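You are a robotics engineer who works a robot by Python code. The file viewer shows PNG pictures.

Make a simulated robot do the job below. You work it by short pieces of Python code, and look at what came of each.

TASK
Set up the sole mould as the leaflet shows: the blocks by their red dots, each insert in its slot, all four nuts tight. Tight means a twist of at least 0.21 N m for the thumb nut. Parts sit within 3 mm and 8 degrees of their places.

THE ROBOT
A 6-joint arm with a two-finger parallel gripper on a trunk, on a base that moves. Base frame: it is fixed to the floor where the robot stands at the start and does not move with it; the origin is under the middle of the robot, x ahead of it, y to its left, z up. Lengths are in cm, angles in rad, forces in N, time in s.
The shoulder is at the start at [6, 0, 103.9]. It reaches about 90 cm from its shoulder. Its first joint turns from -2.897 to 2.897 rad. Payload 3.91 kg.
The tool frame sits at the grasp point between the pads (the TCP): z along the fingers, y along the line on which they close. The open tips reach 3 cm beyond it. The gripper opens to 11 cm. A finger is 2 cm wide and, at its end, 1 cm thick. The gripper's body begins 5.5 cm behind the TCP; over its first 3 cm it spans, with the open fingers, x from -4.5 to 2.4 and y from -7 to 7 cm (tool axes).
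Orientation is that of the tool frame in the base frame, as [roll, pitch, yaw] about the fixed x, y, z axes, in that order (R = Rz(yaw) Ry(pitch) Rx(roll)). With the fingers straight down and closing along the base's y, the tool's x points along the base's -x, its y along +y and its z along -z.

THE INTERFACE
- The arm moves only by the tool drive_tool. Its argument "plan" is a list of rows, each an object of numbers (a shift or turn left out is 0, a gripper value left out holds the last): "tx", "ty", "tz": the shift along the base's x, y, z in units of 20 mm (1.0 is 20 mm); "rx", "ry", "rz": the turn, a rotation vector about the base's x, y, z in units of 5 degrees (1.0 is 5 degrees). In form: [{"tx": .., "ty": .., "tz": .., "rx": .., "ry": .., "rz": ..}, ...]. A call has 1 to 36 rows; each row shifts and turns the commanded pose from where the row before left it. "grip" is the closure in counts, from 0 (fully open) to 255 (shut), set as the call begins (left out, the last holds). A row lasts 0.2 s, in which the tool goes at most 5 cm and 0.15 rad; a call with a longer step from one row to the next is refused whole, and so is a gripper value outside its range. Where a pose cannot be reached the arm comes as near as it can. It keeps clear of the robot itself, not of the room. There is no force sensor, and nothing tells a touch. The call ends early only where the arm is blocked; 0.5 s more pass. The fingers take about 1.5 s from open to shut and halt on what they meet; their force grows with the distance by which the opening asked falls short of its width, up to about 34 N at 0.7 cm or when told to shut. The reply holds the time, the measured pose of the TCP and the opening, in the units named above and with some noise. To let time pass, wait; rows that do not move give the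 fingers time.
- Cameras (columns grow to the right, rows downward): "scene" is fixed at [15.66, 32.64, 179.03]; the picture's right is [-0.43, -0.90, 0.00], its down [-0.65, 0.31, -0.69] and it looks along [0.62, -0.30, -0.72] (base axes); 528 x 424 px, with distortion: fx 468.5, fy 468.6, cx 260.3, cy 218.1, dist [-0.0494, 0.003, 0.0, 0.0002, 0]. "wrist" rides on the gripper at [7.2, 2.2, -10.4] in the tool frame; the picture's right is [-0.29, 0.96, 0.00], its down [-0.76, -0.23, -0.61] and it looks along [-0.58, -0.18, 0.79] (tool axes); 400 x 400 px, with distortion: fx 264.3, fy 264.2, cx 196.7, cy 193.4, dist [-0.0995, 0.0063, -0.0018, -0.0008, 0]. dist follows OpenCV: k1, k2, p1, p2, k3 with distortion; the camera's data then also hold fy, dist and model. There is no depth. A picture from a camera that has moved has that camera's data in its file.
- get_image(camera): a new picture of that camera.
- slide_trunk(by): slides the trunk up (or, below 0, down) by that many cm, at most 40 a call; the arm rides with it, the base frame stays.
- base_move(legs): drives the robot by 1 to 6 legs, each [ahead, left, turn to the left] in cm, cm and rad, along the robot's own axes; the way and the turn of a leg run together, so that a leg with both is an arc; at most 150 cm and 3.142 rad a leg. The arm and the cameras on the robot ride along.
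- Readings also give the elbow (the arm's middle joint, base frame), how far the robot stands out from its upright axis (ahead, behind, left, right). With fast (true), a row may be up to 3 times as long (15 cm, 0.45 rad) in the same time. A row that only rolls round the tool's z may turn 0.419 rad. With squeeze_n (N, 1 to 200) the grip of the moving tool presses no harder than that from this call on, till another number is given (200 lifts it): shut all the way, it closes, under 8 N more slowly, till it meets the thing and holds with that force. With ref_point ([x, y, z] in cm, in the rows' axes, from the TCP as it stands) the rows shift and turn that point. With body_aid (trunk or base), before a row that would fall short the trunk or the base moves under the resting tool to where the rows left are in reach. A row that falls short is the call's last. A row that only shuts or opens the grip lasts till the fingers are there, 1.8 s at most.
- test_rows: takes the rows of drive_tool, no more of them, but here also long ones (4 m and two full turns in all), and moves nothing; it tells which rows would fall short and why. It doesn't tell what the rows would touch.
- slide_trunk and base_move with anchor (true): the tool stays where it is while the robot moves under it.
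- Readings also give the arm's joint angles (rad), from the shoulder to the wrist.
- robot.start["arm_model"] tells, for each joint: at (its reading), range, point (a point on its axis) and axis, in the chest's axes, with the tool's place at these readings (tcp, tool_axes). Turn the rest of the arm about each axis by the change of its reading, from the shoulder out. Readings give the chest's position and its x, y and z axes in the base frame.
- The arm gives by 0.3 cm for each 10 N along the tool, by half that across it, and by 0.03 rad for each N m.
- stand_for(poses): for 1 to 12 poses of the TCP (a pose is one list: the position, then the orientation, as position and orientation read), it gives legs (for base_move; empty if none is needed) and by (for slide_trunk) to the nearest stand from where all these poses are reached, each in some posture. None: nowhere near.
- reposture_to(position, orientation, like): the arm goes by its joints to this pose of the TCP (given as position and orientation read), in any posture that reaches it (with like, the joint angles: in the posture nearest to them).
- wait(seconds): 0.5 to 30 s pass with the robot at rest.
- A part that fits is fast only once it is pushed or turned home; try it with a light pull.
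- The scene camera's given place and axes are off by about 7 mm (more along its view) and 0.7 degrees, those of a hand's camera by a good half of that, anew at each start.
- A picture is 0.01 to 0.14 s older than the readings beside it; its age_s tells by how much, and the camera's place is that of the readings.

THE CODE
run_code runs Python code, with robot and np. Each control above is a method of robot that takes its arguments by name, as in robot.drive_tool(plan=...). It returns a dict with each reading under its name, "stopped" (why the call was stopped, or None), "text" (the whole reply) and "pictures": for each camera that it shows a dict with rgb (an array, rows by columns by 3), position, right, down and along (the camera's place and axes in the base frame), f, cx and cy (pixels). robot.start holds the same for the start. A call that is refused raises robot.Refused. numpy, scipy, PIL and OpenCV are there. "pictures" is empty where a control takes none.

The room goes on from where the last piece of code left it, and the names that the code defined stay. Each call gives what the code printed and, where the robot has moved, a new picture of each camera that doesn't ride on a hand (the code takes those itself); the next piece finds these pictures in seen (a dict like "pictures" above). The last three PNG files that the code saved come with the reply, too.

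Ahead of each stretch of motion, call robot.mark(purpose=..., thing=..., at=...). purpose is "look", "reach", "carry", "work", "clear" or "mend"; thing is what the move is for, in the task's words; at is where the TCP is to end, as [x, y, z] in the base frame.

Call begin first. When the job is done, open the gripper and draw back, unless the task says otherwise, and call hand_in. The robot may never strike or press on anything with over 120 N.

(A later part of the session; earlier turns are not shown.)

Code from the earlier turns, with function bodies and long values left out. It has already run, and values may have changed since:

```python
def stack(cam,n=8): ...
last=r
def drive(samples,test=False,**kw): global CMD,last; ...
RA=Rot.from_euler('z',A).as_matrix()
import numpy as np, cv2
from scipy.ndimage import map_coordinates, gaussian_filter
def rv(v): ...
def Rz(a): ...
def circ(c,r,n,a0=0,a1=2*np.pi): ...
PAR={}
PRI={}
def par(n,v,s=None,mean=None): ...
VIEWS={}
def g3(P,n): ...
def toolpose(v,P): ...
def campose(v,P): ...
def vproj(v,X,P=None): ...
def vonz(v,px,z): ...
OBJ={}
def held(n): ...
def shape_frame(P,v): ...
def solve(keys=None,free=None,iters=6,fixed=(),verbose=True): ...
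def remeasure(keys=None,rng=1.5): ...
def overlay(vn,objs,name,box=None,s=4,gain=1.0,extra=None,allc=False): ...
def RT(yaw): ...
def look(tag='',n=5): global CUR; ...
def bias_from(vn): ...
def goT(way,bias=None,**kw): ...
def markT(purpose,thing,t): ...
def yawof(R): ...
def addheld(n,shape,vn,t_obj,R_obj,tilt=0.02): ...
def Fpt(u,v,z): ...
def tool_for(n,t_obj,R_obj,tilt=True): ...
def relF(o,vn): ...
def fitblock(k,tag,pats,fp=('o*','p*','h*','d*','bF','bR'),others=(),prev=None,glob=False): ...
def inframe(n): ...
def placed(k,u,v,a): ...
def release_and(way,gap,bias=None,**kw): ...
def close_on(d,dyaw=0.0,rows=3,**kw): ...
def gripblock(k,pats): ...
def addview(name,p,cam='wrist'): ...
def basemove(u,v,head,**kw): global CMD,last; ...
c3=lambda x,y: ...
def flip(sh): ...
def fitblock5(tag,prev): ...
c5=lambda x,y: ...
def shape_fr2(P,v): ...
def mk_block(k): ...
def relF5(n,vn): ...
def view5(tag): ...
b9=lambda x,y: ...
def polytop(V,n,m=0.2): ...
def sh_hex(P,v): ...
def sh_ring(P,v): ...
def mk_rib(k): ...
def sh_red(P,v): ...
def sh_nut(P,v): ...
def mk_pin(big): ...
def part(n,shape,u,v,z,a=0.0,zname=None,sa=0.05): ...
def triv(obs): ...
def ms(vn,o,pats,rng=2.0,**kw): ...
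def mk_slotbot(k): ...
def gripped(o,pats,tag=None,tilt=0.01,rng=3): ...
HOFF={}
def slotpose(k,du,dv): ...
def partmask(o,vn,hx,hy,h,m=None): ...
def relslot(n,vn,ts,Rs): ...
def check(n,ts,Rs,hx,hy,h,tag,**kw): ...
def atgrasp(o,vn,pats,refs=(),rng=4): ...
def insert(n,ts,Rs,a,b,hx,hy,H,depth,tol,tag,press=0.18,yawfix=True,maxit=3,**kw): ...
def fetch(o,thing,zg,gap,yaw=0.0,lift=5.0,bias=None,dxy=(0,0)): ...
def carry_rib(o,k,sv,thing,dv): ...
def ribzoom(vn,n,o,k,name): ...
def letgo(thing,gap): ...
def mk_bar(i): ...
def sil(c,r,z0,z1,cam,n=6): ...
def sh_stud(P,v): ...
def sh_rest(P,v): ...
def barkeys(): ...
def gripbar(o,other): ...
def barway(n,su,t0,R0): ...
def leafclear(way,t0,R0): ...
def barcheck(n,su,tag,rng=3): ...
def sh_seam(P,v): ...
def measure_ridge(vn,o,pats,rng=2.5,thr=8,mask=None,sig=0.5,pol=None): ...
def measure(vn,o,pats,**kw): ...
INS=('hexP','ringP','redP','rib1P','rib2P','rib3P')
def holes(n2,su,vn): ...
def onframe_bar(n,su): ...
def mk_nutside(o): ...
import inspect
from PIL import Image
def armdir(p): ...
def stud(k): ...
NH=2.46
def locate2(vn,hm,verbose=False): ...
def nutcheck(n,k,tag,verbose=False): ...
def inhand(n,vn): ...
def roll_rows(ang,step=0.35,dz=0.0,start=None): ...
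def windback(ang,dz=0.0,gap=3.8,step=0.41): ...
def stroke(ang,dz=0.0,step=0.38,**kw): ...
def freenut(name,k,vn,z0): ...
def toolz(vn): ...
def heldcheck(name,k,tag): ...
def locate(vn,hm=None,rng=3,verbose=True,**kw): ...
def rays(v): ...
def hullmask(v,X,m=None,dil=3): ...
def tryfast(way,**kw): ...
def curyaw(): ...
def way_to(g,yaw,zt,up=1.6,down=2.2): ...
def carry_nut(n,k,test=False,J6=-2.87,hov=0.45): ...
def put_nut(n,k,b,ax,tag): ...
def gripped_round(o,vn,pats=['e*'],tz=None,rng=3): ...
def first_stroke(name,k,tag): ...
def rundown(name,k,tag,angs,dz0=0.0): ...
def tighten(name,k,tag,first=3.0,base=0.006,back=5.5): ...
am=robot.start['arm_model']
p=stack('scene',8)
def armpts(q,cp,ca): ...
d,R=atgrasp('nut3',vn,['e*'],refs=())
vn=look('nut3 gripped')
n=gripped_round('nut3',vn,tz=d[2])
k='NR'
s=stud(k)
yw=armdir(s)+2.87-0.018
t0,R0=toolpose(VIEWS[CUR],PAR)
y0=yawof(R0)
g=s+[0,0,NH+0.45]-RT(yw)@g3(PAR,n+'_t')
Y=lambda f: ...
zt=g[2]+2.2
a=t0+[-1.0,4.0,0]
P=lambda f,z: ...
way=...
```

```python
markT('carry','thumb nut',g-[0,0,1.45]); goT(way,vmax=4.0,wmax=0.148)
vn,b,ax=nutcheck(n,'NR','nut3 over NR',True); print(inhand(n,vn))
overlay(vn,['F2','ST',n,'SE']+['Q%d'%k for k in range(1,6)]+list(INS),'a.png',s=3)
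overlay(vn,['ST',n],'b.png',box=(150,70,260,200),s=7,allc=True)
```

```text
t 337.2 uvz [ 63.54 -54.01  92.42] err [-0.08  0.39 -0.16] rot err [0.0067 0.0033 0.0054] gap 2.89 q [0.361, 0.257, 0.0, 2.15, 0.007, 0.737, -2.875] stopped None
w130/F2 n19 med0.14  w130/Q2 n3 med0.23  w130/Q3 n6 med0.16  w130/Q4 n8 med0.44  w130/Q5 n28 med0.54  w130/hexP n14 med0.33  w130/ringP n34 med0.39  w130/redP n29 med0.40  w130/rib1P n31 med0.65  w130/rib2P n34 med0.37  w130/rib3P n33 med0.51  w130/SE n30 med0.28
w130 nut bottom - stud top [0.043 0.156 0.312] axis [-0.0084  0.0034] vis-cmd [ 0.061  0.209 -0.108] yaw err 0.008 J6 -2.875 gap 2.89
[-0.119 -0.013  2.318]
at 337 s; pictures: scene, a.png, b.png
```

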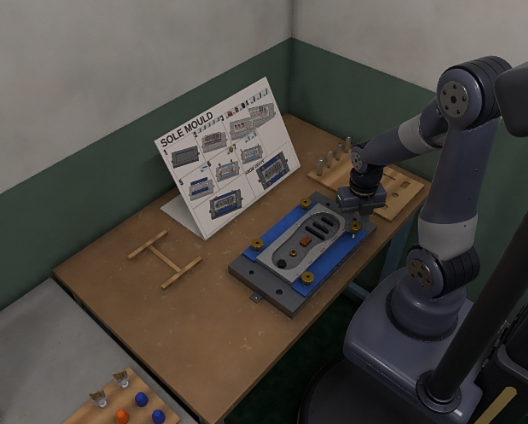

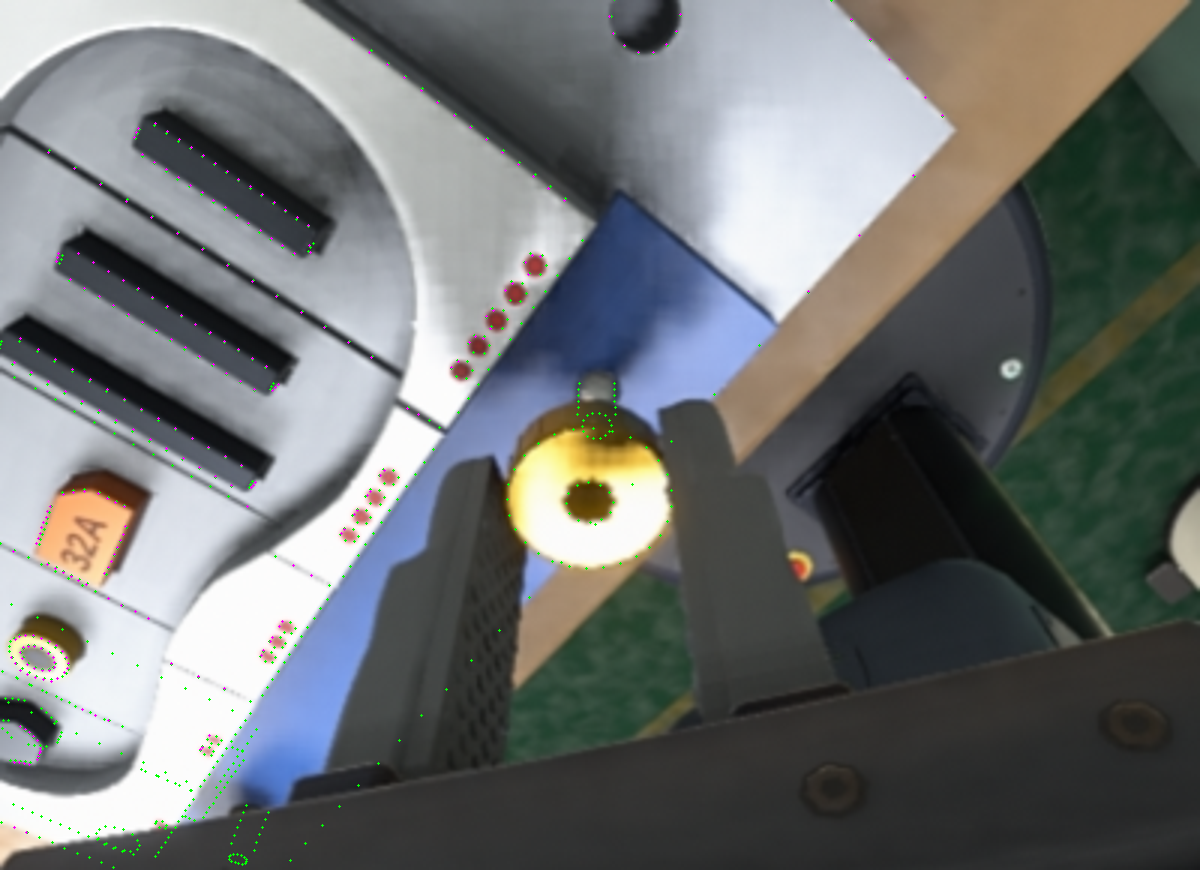

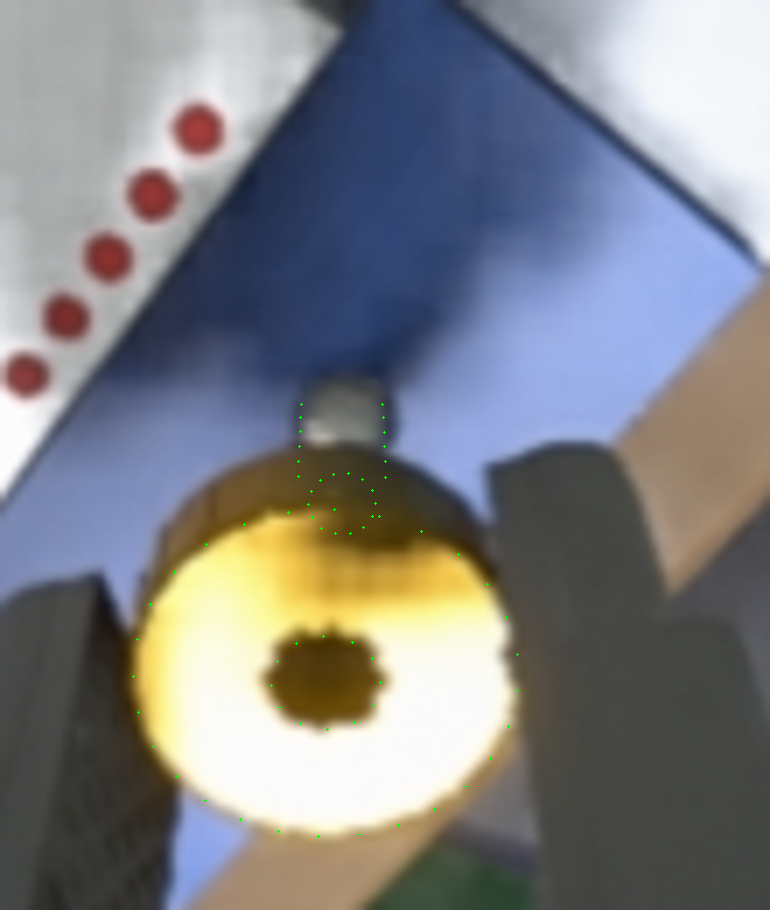

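```python
b2=b.copy(); b2[:2]*=0.88
vn,b,ok=put_nut(n,'NR',b2,ax,'nut3'); print(ok)
if ok and b[2]<-0.9:
    drive(roll_rows(5.72,0.38,0.0),test=True)
    vn,d,lag,sank=first_stroke('nNR','NR','nut3')
    if sank>0.05:
        vn,d,lag=rundown('nNR','NR','nut3',[5.72,5.5,5.5],dz0=max(0,round(bias_from(vn)[0][2]-0.0,2)))
    overlay(vn,['nNR'],'a.png',box=(120,80,280,220),s=6)
```

```text
t 338.4 uvz [ 63.62 -54.3   91.6 ] err [ 0.03  0.21 -0.22] rot err [0.0079 0.0049 0.0054] gap 2.89 q [0.368, 0.281, 0.0, 2.155, 0.007, 0.707, -2.882] stopped None
w131 nut bottom - stud top [ 0.041 -0.045 -0.464] axis [-0.0079  0.0017] vis-cmd [ 0.093  0.117 -0.122] yaw err 0.0081 J6 -2.882 gap 2.89
t 339.2 uvz [ 63.66 -54.3   91.03] err [0.07 0.21 0.05] rot err [0.0067 0.0033 0.0054] gap 2.89 q [0.368, 0.302, 0.0, 2.162, 0.007, 0.681, -2.882] stopped None
w132 nut bottom - stud top [ 0.026 -0.038 -1.114] axis [-0.0087  0.0017] vis-cmd [0.074 0.124 0.07 ] yaw err 0.0079 J6 -2.882 gap 2.89
True
17 every row is in reach
t 343.2 uvz [ 63.63 -54.31  90.85] err [ 0.05  0.2  -0.13] rot err [0.0079 0.0066 0.0012] gap 2.89 q [0.368, 0.305, 0.0, 2.162, 0.007, 0.677, 2.843] stopped None
w133/nNR n25 med0.33
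w133 nut bottom - stud top [-0.047 -0.011 -1.301] tool-nut [ 0.113 -0.041  2.315] vis-cmd [ 0.092  0.162 -0.004]
   yaw lag 0.0027 by readings 0.0018 J6 2.843 gap 2.89
tool sank 0.07422360898905822
t 347.0 uvz [ 63.57 -54.32  90.81] err [-0.02  0.19 -0.17] rot err [ 0.0087 -0.0007  0.0094] gap 3.79 q [0.372, 0.304, 0.0, 2.168, 0.014, 0.67, -2.894] stopped None
t 351.4 uvz [ 63.52 -54.22  90.69] err [-0.07  0.3  -0.18] rot err [0.0069 0.0077 0.0082] gap 2.72 q [0.368, 0.312, 0.0, 2.164, 0.007, 0.674, 2.836] stopped None
w134/nNR n23 med0.25
w134 nut bottom - stud top [-0.034 -0.011 -1.428] tool-nut [ 0.051 -0.025  2.245] vis-cmd [ 0.044  0.179 -0.091]
   yaw lag 0.008 by readings 0.0087 J6 2.836 gap 2.72
t 355.2 uvz [ 63.72 -54.38  90.74] err [ 0.14  0.13 -0.13] rot err [0.006  0.003  0.0054] gap 3.82 q [0.368, 0.312, 0.0, 2.166, 0.007, 0.665, -2.663] stopped None
t 359.5 uvz [ 63.62 -54.3   90.41] err [ 0.03  0.21 -0.35] rot err [0.0086 0.0025 0.0072] gap 2.7 q [0.37, 0.316, 0.0, 2.166, 0.01, 0.661, 2.836] stopped None
w135/nNR n24 med0.39
w135 nut bottom - stud top [-0.061 -0.005 -1.541] tool-nut [ 0.168 -0.053  2.192] vis-cmd [ 0.132  0.156 -0.147]
   yaw lag 0.007 by readings 0.0069 J6 2.836 gap 2.7
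t 363.4 uvz [ 63.66 -54.34  90.66] err [ 0.08  0.17 -0.1 ] rot err [ 0.0054 -0.0054  0.0104] gap 3.81 q [0.374, 0.311, 0.0, 2.173, 0.012, 0.653, -2.676] stopped None
t 368.0 uvz [ 63.66 -54.13  90.51] err [ 0.07  0.38 -0.14] rot err [0.0058 0.0057 0.0072] gap 2.71 q [0.368, 0.319, 0.0, 2.166, 0.009, 0.661, 2.836] stopped None
w136/nNR n25 med0.38
w136 nut bottom - stud top [-0.023  0.018 -1.607] tool-nut [ 0.121 -0.035  2.194] vis-cmd [ 0.124  0.198 -0.102]
   yaw lag 0.0087 by readings 0.0086 J6 2.836 gap 2.71
at 368 s; pictures: scene, a.png
```

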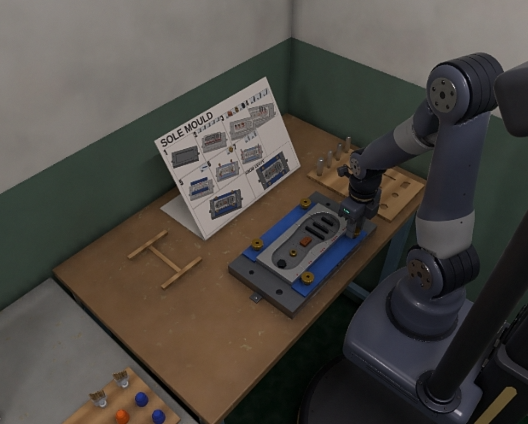

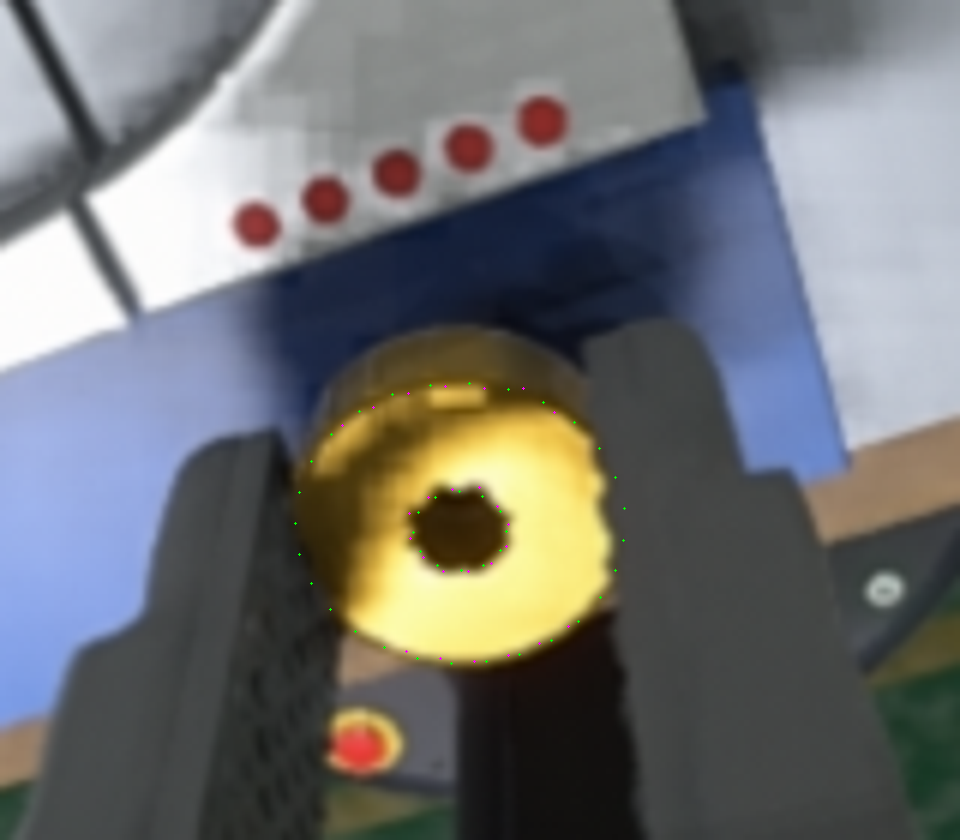

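```python
vn,d,lag,ok=tighten('nNR','NR','nut3',first=3.17,base=0.007); print(ok)
overlay(vn,['nNR'],'a.png',box=(120,80,280,220),s=6)
```

```text
t 371.9 uvz [ 63.62 -54.28  90.36] err [ 0.04  0.23 -0.29] rot err [ 0.0027 -0.0024  0.0064] gap 3.81 q [0.37, 0.318, 0.0, 2.169, 0.007, 0.651, -2.663] stopped None
t 375.2 uvz [ 63.61 -54.23  90.43] err [ 0.02  0.28 -0.18] rot err [-0.0003  0.0058  0.0212] gap 2.74 q [0.363, 0.319, 0.0, 2.169, -0.005, 0.651, 0.51] stopped None
w137/nNR n25 med0.48
w137 nut bottom - stud top [-0.015  0.04  -1.597] tool-nut [0.012 0.012 2.108] vis-cmd [ 0.023  0.267 -0.137]
   yaw lag 0.0241 by readings 0.0215 J6 0.51 gap 2.74
t 375.9 uvz [ 63.62 -54.26  90.46] err [ 0.03  0.25 -0.15] rot err [0.0014 0.002  0.0212] gap 2.87 q [0.365, 0.318, 0.0, 2.169, -0.002, 0.651, 0.675] stopped None
w138/nNR n26 med0.56
w138 nut bottom - stud top [-0.009  0.055 -1.589] tool-nut [ 0.018 -0.026  2.117] vis-cmd [ 0.034  0.243 -0.12 ]
   yaw lag 0.0213 by readings 0.0204 J6 0.675 gap 2.87
tight: twist about 0.48
True
at 376 s; pictures: scene, a.png
```

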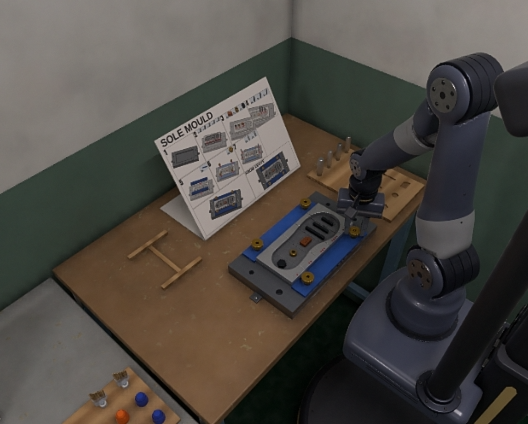

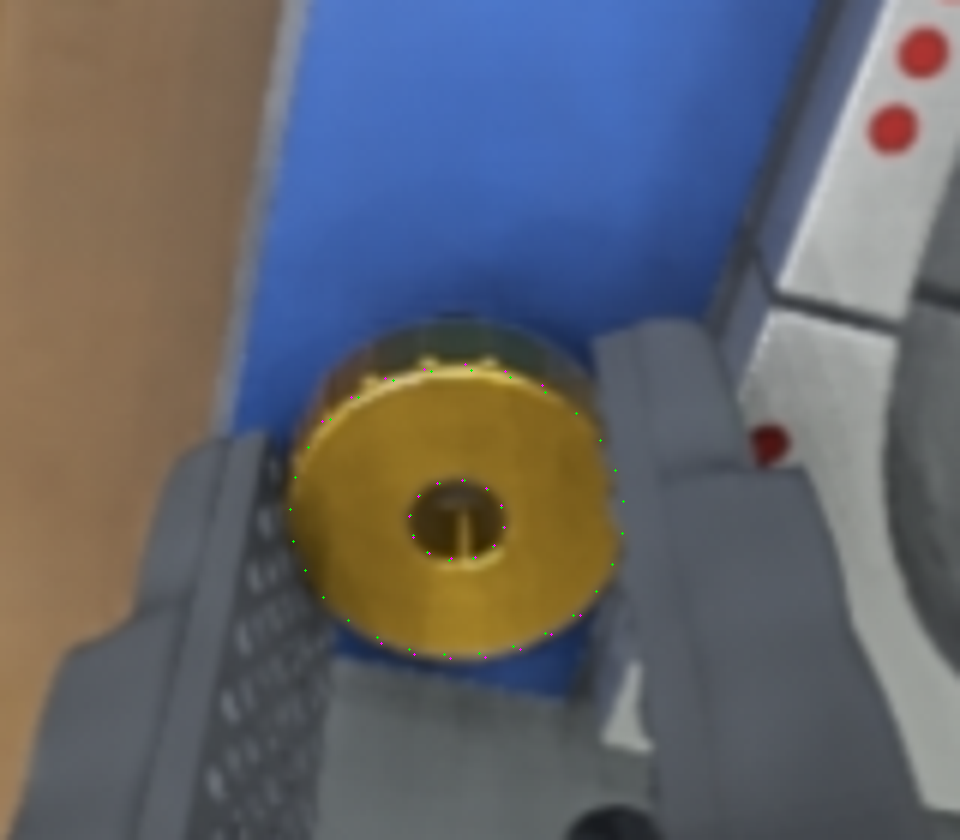

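```python
NUTS_ON=['nFR','nNL','nFL','nNR']
def pinwire(o,vn,r,zs):
    c=np.array([PAR[o+'_u'],PAR[o+'_v']]); cam=campose(VIEWS[vn],PAR)[0]; out=[]
    for z in zs:
        for X,T in sil(np.r_[c,0],r,z,z+0.001,cam,2): out.append(X[0])
    return np.array(out)
def unwrap(o,vn,z0=82.0,z1=90.0,w=1.6,s=60):
    c=np.array([PAR[o+'_u'],PAR[o+'_v']]); v=VIEWS[vn]; cam=campose(v,PAR)[0]; d=cam[:2]-c; d/=np.linalg.norm(d); p=np.array([-d[1],d[0]])
    xs=np.arange(-w,w,1/s); zs=np.arange(z1,z0,-1/s); X,Z=np.meshgrid(xs,zs)
    P=np.c_[c[0]+X.ravel()*p[0],c[1]+X.ravel()*p[1],Z.ravel()]; q=vproj(v,P)
    im=np.stack([map_coordinates(v['rgb'][...,i].astype(float),[q[:,1],q[:,0]],order=3,cval=0).reshape(X.shape) for i in range(3)],2)
    im=np.clip(im*1.4,0,255).astype(np.uint8).copy()
    for z in range(int(z0)+1,int(z1)): y=int((z1-z)*s); cv2.line(im,(0,y),(12,y),(255,0,0),1); cv2.putText(im,str(z),(14,y+4),0,0.4,(255,0,0),1)
    for x in (-1,-0.5,0,0.5,1): xx=int((x+w)*s); cv2.line(im,(xx,0),(xx,12),(255,0,0),1); cv2.line(im,(xx,im.shape[0]-12),(xx,im.shape[0]),(255,0,0),1)
    return im
print({k:round(PAR[k],3) for k in PAR if k.startswith('pin')})
ims=[unwrap(o,w,s=100) for o,w in [('pin0','w84'),('pin1','w84'),('pin3','w116'),('pin3','w128'),('pin2','w128')]]
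Image.fromarray(np.hstack(ims)).save('a.png')
overlay('w128',[],'b.png',box=(290,0,400,200),s=6,gain=1.3)
overlay('w84',[],'c.png',box=(0,70,110,270),s=6,gain=1.3)
```

```text
{'pinT': np.float64(0.701), 'pint': np.float64(0.498), 'pin0_u': np.float64(87.088), 'pin0_v': np.float64(-71.291), 'pin0_a': np.float64(0.0), 'pin_z': np.float64(89.18), 'pin1_u': np.float64(87.085), 'pin1_v': np.float64(-76.317), 'pin1_a': np.float64(-0.0), 'pin2_u': np.float64(87.07), 'pin2_v': np.float64(-81.332), 'pin2_a': np.float64(0.0), 'pin3_u': np.float64(87.227), 'pin3_v': np.float64(-86.376), 'pin3_a': 0.0}
at 376 s; pictures: a.png, b.png, c.png
```

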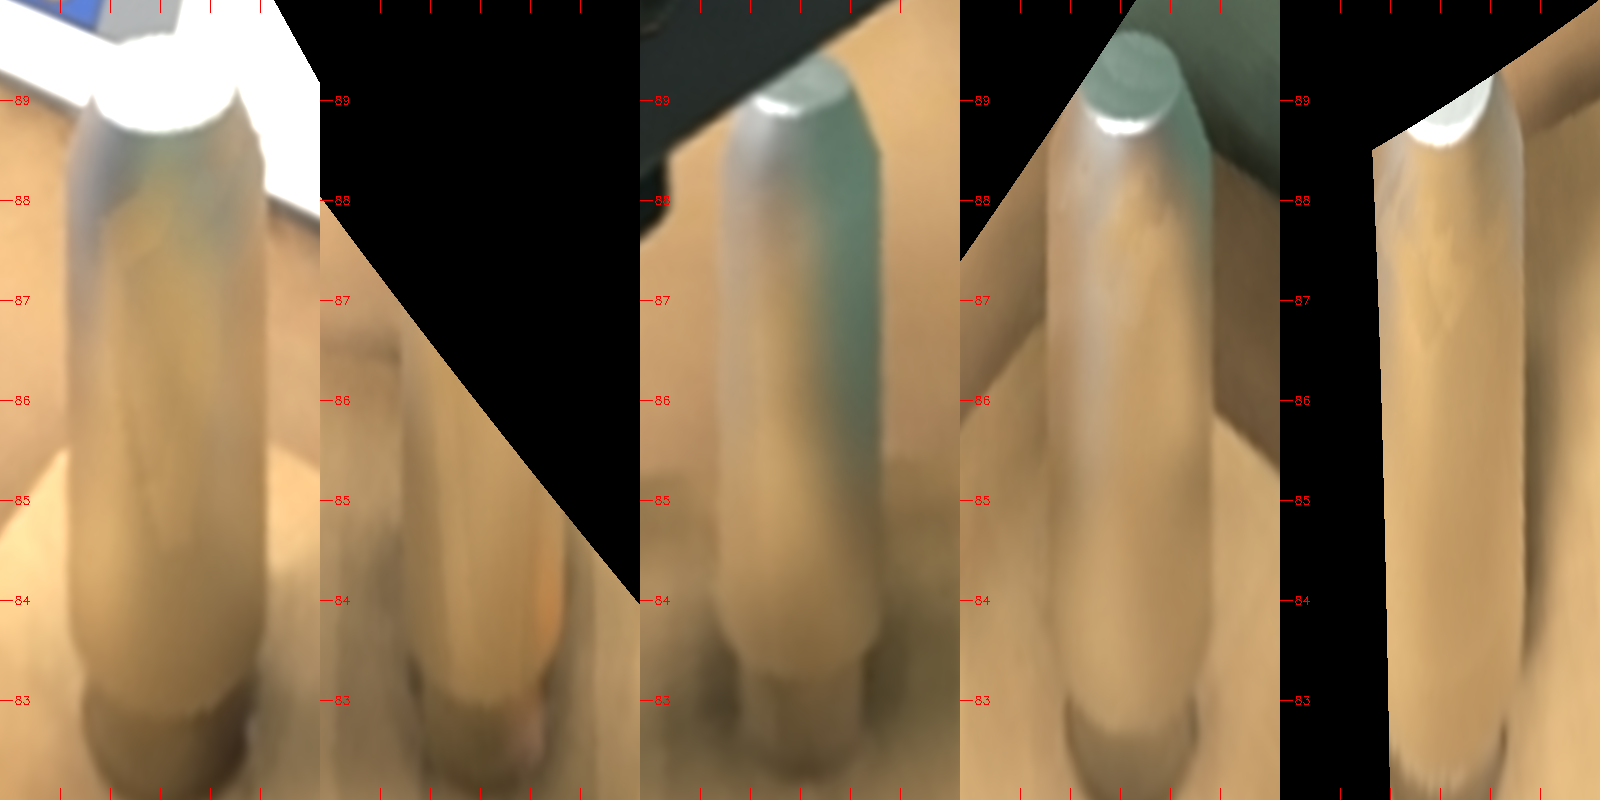

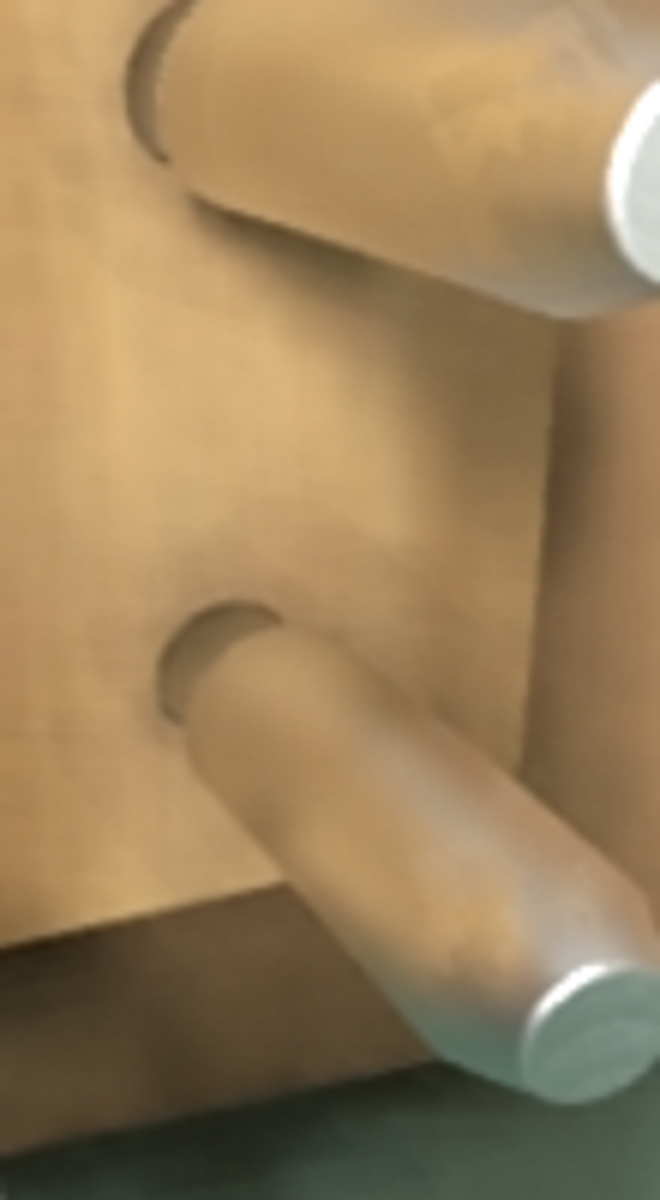

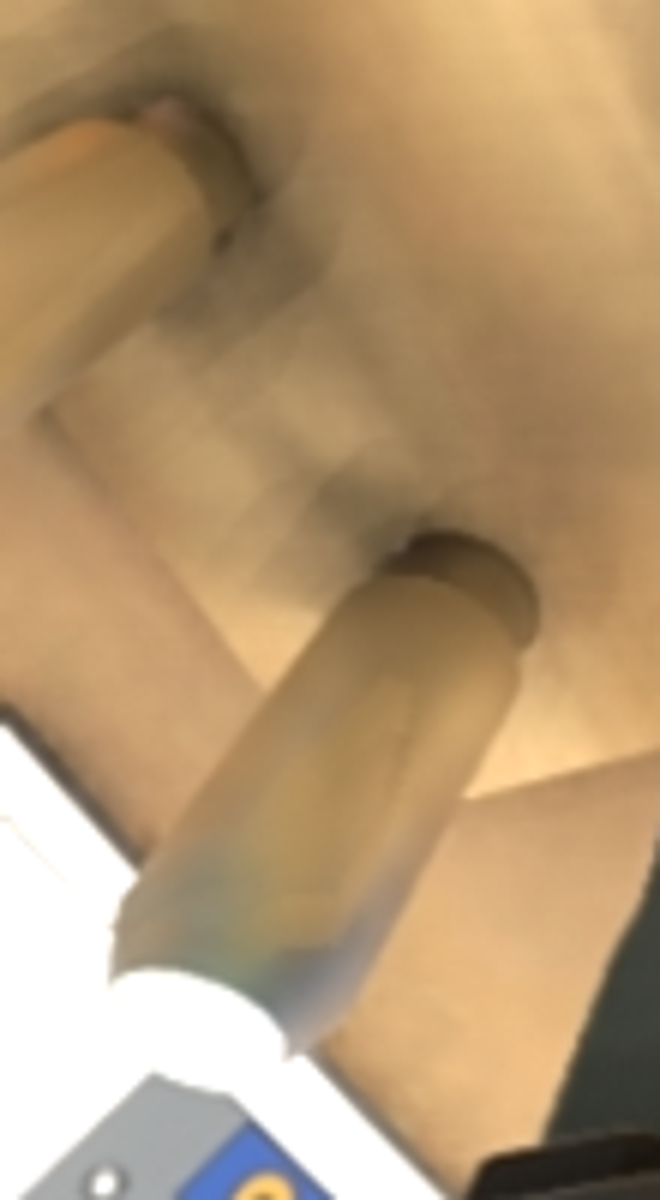

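```python
for k_,v_ in dict(pRb=1.0,pRs=0.8,pRe=0.7,prb=0.8,prs=0.6,pre=0.5,pLb=5.0,pL=7.0,pLc=0.2).items(): par(k_,v_,0.15)
def arc(c,r,a0,half,n):
    a=a0+np.linspace(-half,half,n); return np.c_[c[0]+r*np.cos(a),c[1]+r*np.sin(a),np.full(n,c[2])],np.c_[-np.sin(a),np.cos(a),np.zeros(n)]
def pinshape(name,big):
    def sh(P,v):
        t,R=OBJ[name][1](P,v); cam=R.T@(campose(v,P)[0]-t); a0=np.arctan2(cam[1],cam[0])
        rb,rs,re=(P['pRb'],P['pRs'],P['pRe']) if big else (P['prb'],P['prs'],P['pre'])
        C={'et':circ((0,0,0),P['pinT' if big else 'pint'],16)}
        C['b1'],C['b2']=sil((0,0,0),rb,-1.0,-4.85,cam,16)
        C['sh']=arc((0,0,-P['pLb']),rb,a0,1.1,9)
        C['k1'],C['k2']=sil((0,0,0),rs,-6.1,-6.7,cam,4)
        C['kb']=arc((0,0,-P['pL']+P['pLc']),rs,a0,1.1,9)
        return C
    return sh
for i in range(4): OBJ['pin%d'%i]=(pinshape('pin%d'%i,i==0),OBJ['pin%d'%i][1])
keys=[]
for o,w in [('pin0','w84'),('pin1','w84'),('pin0','w85'),('pin1','w85'),('pin3','w116'),('pin3','w117'),('pin3','w128'),('pin2','w128'),('pin3','w129'),('pin2','w129')]:
    if measure(w,o,['et','b*','sh'],rng=2.5,thr=2.0,sig=0.4): keys.append((w,o))
fr=['pRb','prb','pLb','pin3_u','pin3_v','pin2_u','pin2_v']
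solve(keys,free=fr,verbose=False); remeasure(keys,1.5); solve(keys,free=fr)
print({k:round(PAR[k],3) for k in fr})
ims=[overlay('w128',['pin3'],None,box=(300,85,400,195),s=6,gain=1.3),overlay('w84',['pin0'],None,box=(0,145,100,255),s=6,gain=1.3)]
Image.fromarray(np.hstack(ims)).save('a.png')
ims=[]
for w,k in [('w91','FR'),('w110','NL'),('w130','NR')]:
    su,sv=dict(NL=(-1,1),NR=(-1,-1),FL=(1,1),FR=(1,-1))[k]; r=0.84 if k=='NL' else 0.63
    c=Fpt(su*4.503,sv*16.255,0); q=vproj(VIEWS[w],c)[0].round().astype(int)
    ex=np.vstack([circ(c-[0,0,dz],r,40)[0] for dz in (0,2.0,3.0)])
    ims.append(overlay(w,[],None,box=(q[0]-25,q[1]-25,q[0]+25,q[1]+25),s=10,extra=ex,gain=1.3))
Image.fromarray(np.hstack(ims)).save('b.png')
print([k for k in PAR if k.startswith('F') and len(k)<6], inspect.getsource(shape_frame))
```

```text
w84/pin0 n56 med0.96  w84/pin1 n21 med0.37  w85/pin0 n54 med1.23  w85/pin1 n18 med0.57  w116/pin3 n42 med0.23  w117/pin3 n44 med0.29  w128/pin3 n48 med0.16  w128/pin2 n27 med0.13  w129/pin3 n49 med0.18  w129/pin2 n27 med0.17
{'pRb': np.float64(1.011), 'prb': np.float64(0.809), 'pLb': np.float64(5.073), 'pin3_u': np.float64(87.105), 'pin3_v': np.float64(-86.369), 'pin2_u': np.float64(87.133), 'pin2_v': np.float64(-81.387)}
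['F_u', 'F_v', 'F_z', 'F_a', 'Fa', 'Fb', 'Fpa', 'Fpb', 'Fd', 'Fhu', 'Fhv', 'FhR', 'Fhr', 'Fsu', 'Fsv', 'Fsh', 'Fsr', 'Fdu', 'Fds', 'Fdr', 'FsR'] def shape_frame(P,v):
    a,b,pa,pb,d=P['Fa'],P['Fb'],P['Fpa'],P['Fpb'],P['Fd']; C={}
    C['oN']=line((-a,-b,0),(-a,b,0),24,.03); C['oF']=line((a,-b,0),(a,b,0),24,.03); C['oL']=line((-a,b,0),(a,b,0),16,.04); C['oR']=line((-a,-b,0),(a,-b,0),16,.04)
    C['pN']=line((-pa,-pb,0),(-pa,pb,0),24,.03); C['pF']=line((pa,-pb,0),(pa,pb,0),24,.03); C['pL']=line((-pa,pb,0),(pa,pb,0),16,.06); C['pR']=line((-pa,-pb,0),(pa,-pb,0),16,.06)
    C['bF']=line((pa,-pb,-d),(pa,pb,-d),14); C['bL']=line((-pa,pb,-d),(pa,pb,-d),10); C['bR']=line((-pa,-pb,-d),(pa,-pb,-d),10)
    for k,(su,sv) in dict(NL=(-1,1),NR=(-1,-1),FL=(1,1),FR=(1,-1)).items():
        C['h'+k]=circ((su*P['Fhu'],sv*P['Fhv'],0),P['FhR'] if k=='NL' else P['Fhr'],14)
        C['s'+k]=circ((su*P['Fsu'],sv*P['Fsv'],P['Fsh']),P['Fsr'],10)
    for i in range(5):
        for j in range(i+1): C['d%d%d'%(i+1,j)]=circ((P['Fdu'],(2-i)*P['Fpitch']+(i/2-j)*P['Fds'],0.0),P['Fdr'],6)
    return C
at 376 s; pictures: a.png, b.png
```

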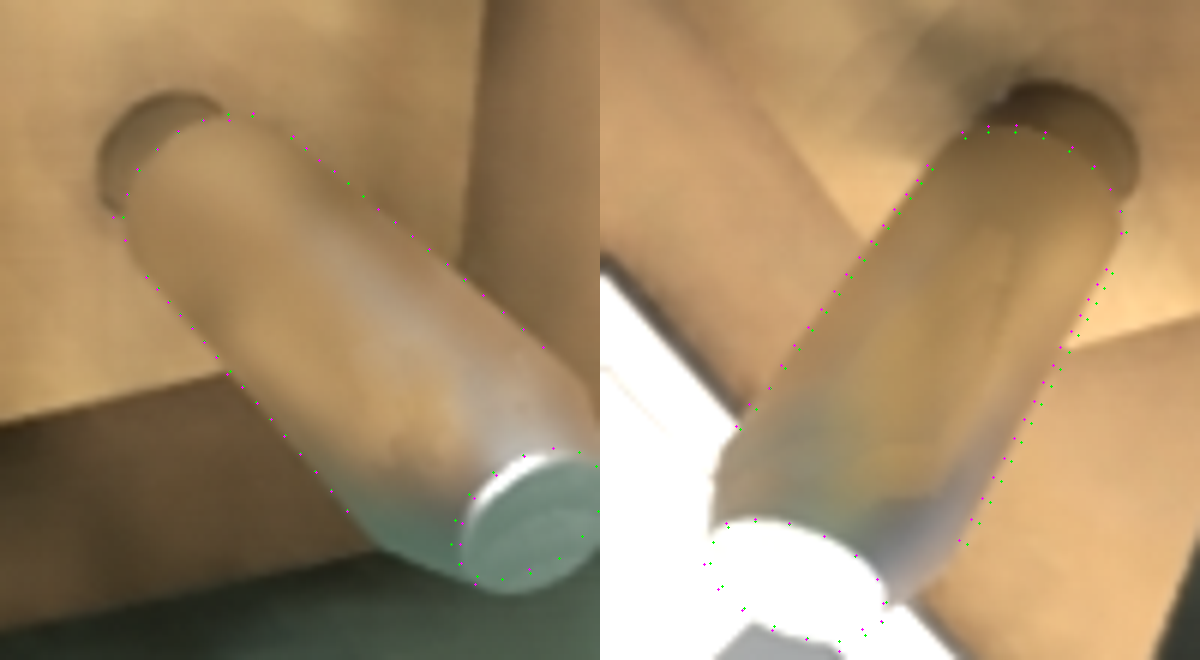

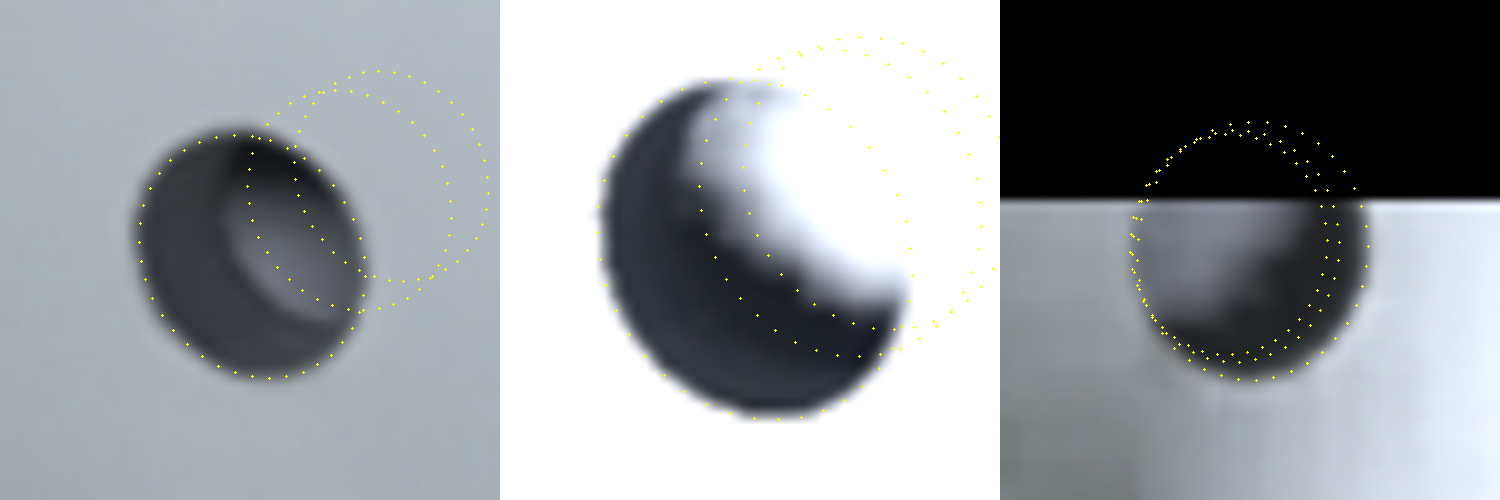

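```python
PAR['pL']=6.6; PRI['pL']=(6.6,0.3)
YP=-np.pi/2
BIAS=[np.array([0.03,0.08,-0.04]),rv(np.array([-0.002,0.003,0.005]))]
def way_pin(o,zt=94.6):
    g=np.array([PAR[o+'_u'],PAR[o+'_v'],PAR['pin_z']+0.25]); return g,way_to(g,YP,zt,up=1.6,down=3.6)
g,way=way_pin('pin0'); goT(way,test=True); print([w[0].round(1) for w in way])
letgo('thumb nut',3.8)
markT('reach','thick guide pin',g); goT(way,vmax=4.0,wmax=0.148)
vn=look('pin0 at grasp'); d,R=atgrasp('pin0',vn,['et','b*','sh'],refs=(),rng=4)
overlay(vn,['pin0','pin1','pin2','pin3'],'a.png',s=3)
```

```text
10 every row is in reach
[array([ 63.6, -54.3,  92.1]), array([ 65.2, -55.4,  93.6]), array([ 71.8, -60.2,  94.6]), array([ 78.9, -65.3,  94.6]), array([ 85.5, -70.1,  94.5]), array([ 87.1, -71.3,  93. ]), array([ 87.1, -71.3,  89.4])]
t 376.5 uvz [ 63.64 -54.31  90.46] err [ 0.06  0.2  -0.15] rot err [-0.004   0.0095  0.0102] gap 3.78 q [0.358, 0.319, 0.0, 2.168, -0.014, 0.658, 0.702] stopped None
t 379.5 uvz [ 86.93 -71.27  89.48] err [-0.13  0.1   0.01] rot err [-0.001   0.0034  0.0072] gap 3.78 q [0.503, 0.909, 0.0, 1.161, 0.0, 1.07, 1.07] stopped None
w139/pin0 n44 med0.17
tool-part [-0.043  0.083  0.209] yaw -1.5688 part yaw 0.0 vis-cmd [-0.013  0.163 -0.081]
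at 380 s; pictures: scene, a.png
```

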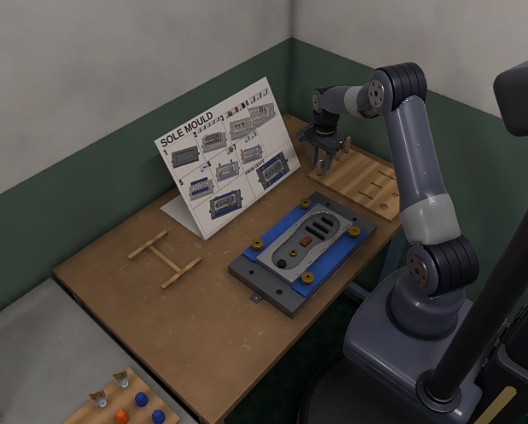

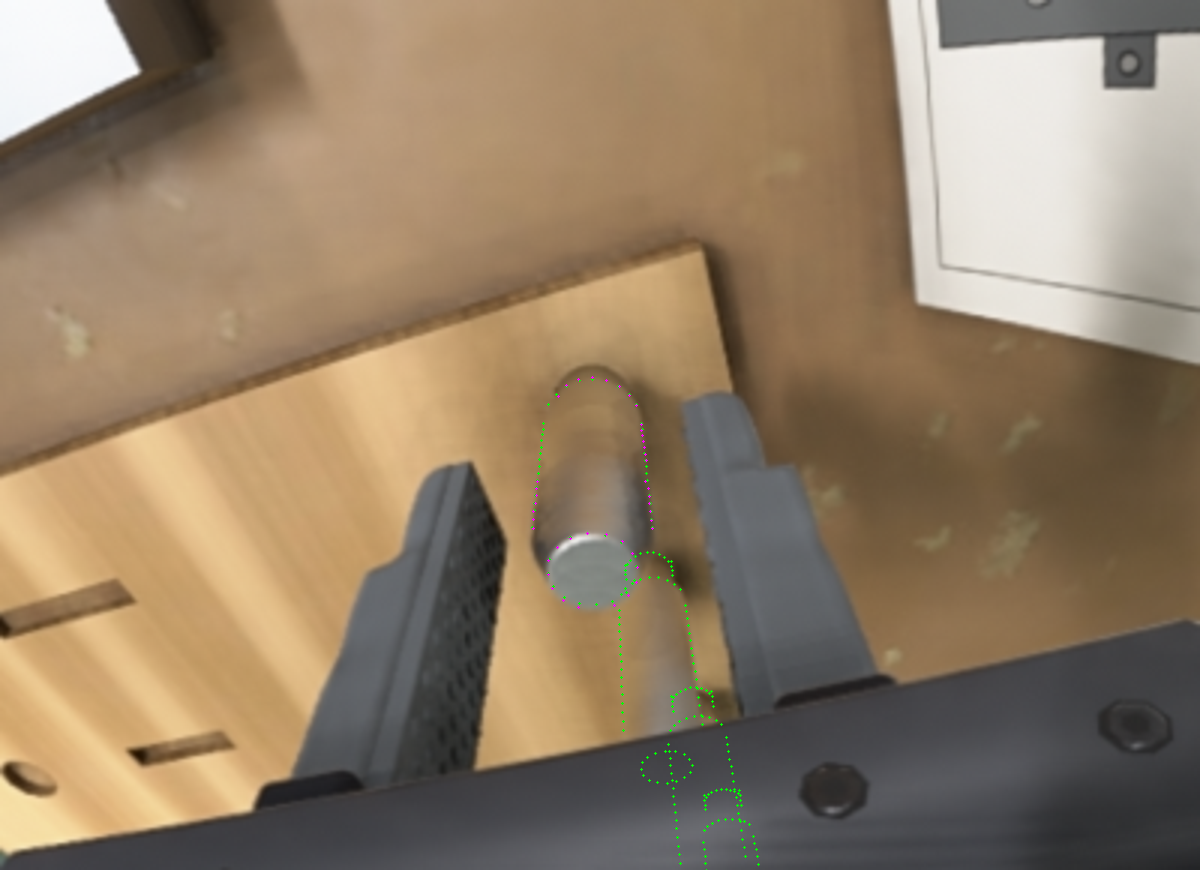

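```python
def hole(k):
    su,sv=dict(NL=(-1,1),NR=(-1,-1),FL=(1,1),FR=(1,-1))[k]; return Fpt(su*PAR['Fhu'],sv*PAR['Fhv'],0)
def grip_pin(o,big,d):
    close_on((0,0,0),rows=1); vn=look(o+' gripped'); n='H'+o+vn
    t,R=toolpose(VIEWS[vn],PAR); tp,Rp=toolpose(VIEWS['w%d'%(int(vn[1:])-1)],PAR)
    addheld(n,None,vn,t-d,Rz(yawof(R)),tilt=0.008); OBJ[n]=(pinshape(n,big),held(n)); HOFF[n]=0
    PRI[n+'_tz']=(d[2],0.05); PRI[n+'_ty']=(0,0.05); PAR[n+'_ty']=0; PRI[n+'_rx']=(0,0.004); PAR[n+'_rx']=0; PRI[n+'_rz']=(0,1e-4); PAR[n+'_rz']=0
    measure(vn,n,['et','b*','sh'],rng=2.5,thr=2.5); solve([(vn,n)],free=[n+'*'],verbose=False); remeasure([(vn,n)],1.2); solve([(vn,n)],free=[n+'*'])
    print(n,'in hand',g3(PAR,n+'_t').round(3),g3(PAR,n+'_r').round(4)); return vn,n
def carry_pin(n,k,zt=96.8,hov=0.45,via=None,test=False):
    h=hole(k); t0,R0=toolpose(VIEWS[CUR],PAR)
    g,Rg=tool_for(n,h+[0,0,PAR['pL']+hov],Rz(YP),tilt=True)
    pts=[t0[:2]]+([np.array(via,float)] if via is not None else [])+[g[:2]]
    d0=pts[1]-pts[0]; d0/=np.linalg.norm(d0); d1=pts[-1]-pts[-2]; d1/=np.linalg.norm(d1)
    way=[(t0+[0,0,2.5],R0),(np.r_[t0[:2]+1.5*d0,zt-2],Rg),(np.r_[t0[:2]+5*d0,zt],Rg)]+[(np.r_[p,zt],Rg) for p in pts[1:-1]]+[(np.r_[g[:2]-3.0*d1,max(zt-0.5,g[2]+2)],Rg),(g+[0,0,1.0],Rg),(g,Rg)]
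    if not test: markT('carry','guide pin',g-[0,0,hov+1.6])
    return goT(way,test=test,vmax=4.0)
PINS_ON=[]
def pincheck(n,k,tag,verbose=False,refit=False):
    vn=look(tag); hm=partmask(n,vn,1.05,1.05,PAR['pL'])
    for o in NUTS_ON: hm=partmask(o,vn,1.5,1.5,2.4,hm)
    for o in PINS_ON: hm=partmask(o,vn,1.0,1.0,5.1,hm)
    keys=locate(vn,hm,verbose=verbose)
    return (vn,)+pinrel(n,k,vn)
def pinrel(n,k,vn):
    tn,Rn=OBJ[n][1](PAR,VIEWS[vn]); b=tn-PAR['pL']*Rn[:,2]-hole(k); bb=bias_from(vn)
    print(vn,'pin tip - hole',b.round(3),'shoulder gap',round(tn[2]-PAR['pLb']-hole(k)[2],3),'axis',Rn[:2,2].round(4),'vis-cmd',bb[0].round(3),'gap',last['finger_gap'])
    return b,Rn[:,2]
vn,n=grip_pin('pin0',True,d)
overlay(vn,[n],'b.png',box=(150,100,250,220),s=8,gain=1.3)
BIAS=[np.array([0.05,0.12,-0.05]),rv(np.array([-0.003,0.003,0.005]))]
carry_pin(n,'NL',test=True)
```

```text
t 380.3 uvz [ 87.02 -71.14  89.35] err [-0.04  0.23 -0.12] rot err [-0.001   0.0034  0.0072] gap 1.92 q [0.501, 0.909, 0.0, 1.161, 0.0, 1.072, 1.072] stopped None
w140/Hpin0w140 n20 med0.24
Hpin0w140 in hand [-0.125  0.004  0.171] [ 0.0023  0.0038 -0.    ]
16 every row is in reach
at 380 s; pictures: scene, b.png
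```

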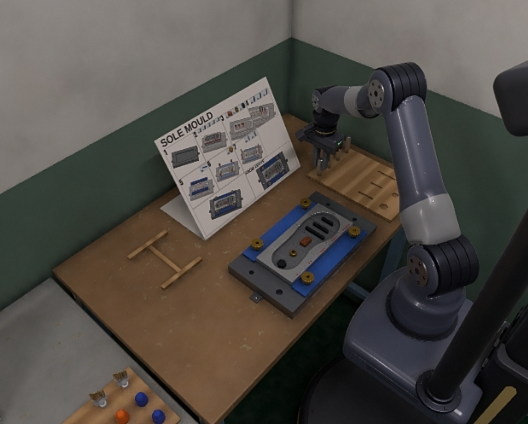

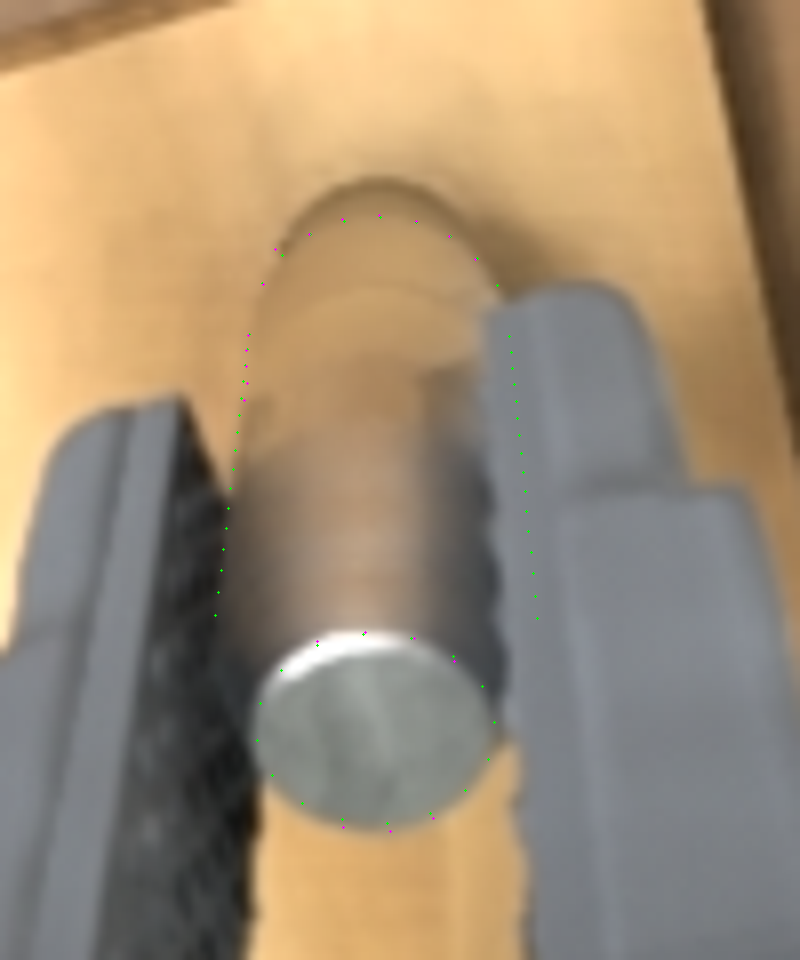

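```python
carry_pin(n,'NL',hov=0.8)
vn,b,ax=pincheck(n,'NL','pin0 over NL',True)
overlay(vn,['F2',n,'SE']+['Q%d'%k for k in range(1,6)]+list(INS),'a.png',s=3)
a=overlay(vn,['F2',n],None,box=(160,90,240,210),s=9,allc=True,gain=1.2); b_=overlay(vn,[],None,box=(160,90,240,210),s=9,gain=1.2); Image.fromarray(np.hstack([a,b_])).save('b.png')
```

```text
t 384.1 uvz [ 67.06 -27.76  92.56] err [-0.15  0.25 -0.17] rot err [-0.0072  0.0063  0.0062] gap 1.92 q [-0.539, 0.396, 0.0, 1.946, -0.003, 0.806, 2.114] stopped None
w141/F2 n54 med0.04  w141/Q1 n14 med0.16  w141/hexP n19 med0.37
w141 pin tip - hole [-0.075  0.169  0.688] shoulder gap 2.215 axis [0.0017 0.0031] vis-cmd [-0.014  0.31  -0.162] gap 1.92
at 384 s; pictures: scene, a.png, b.png
```

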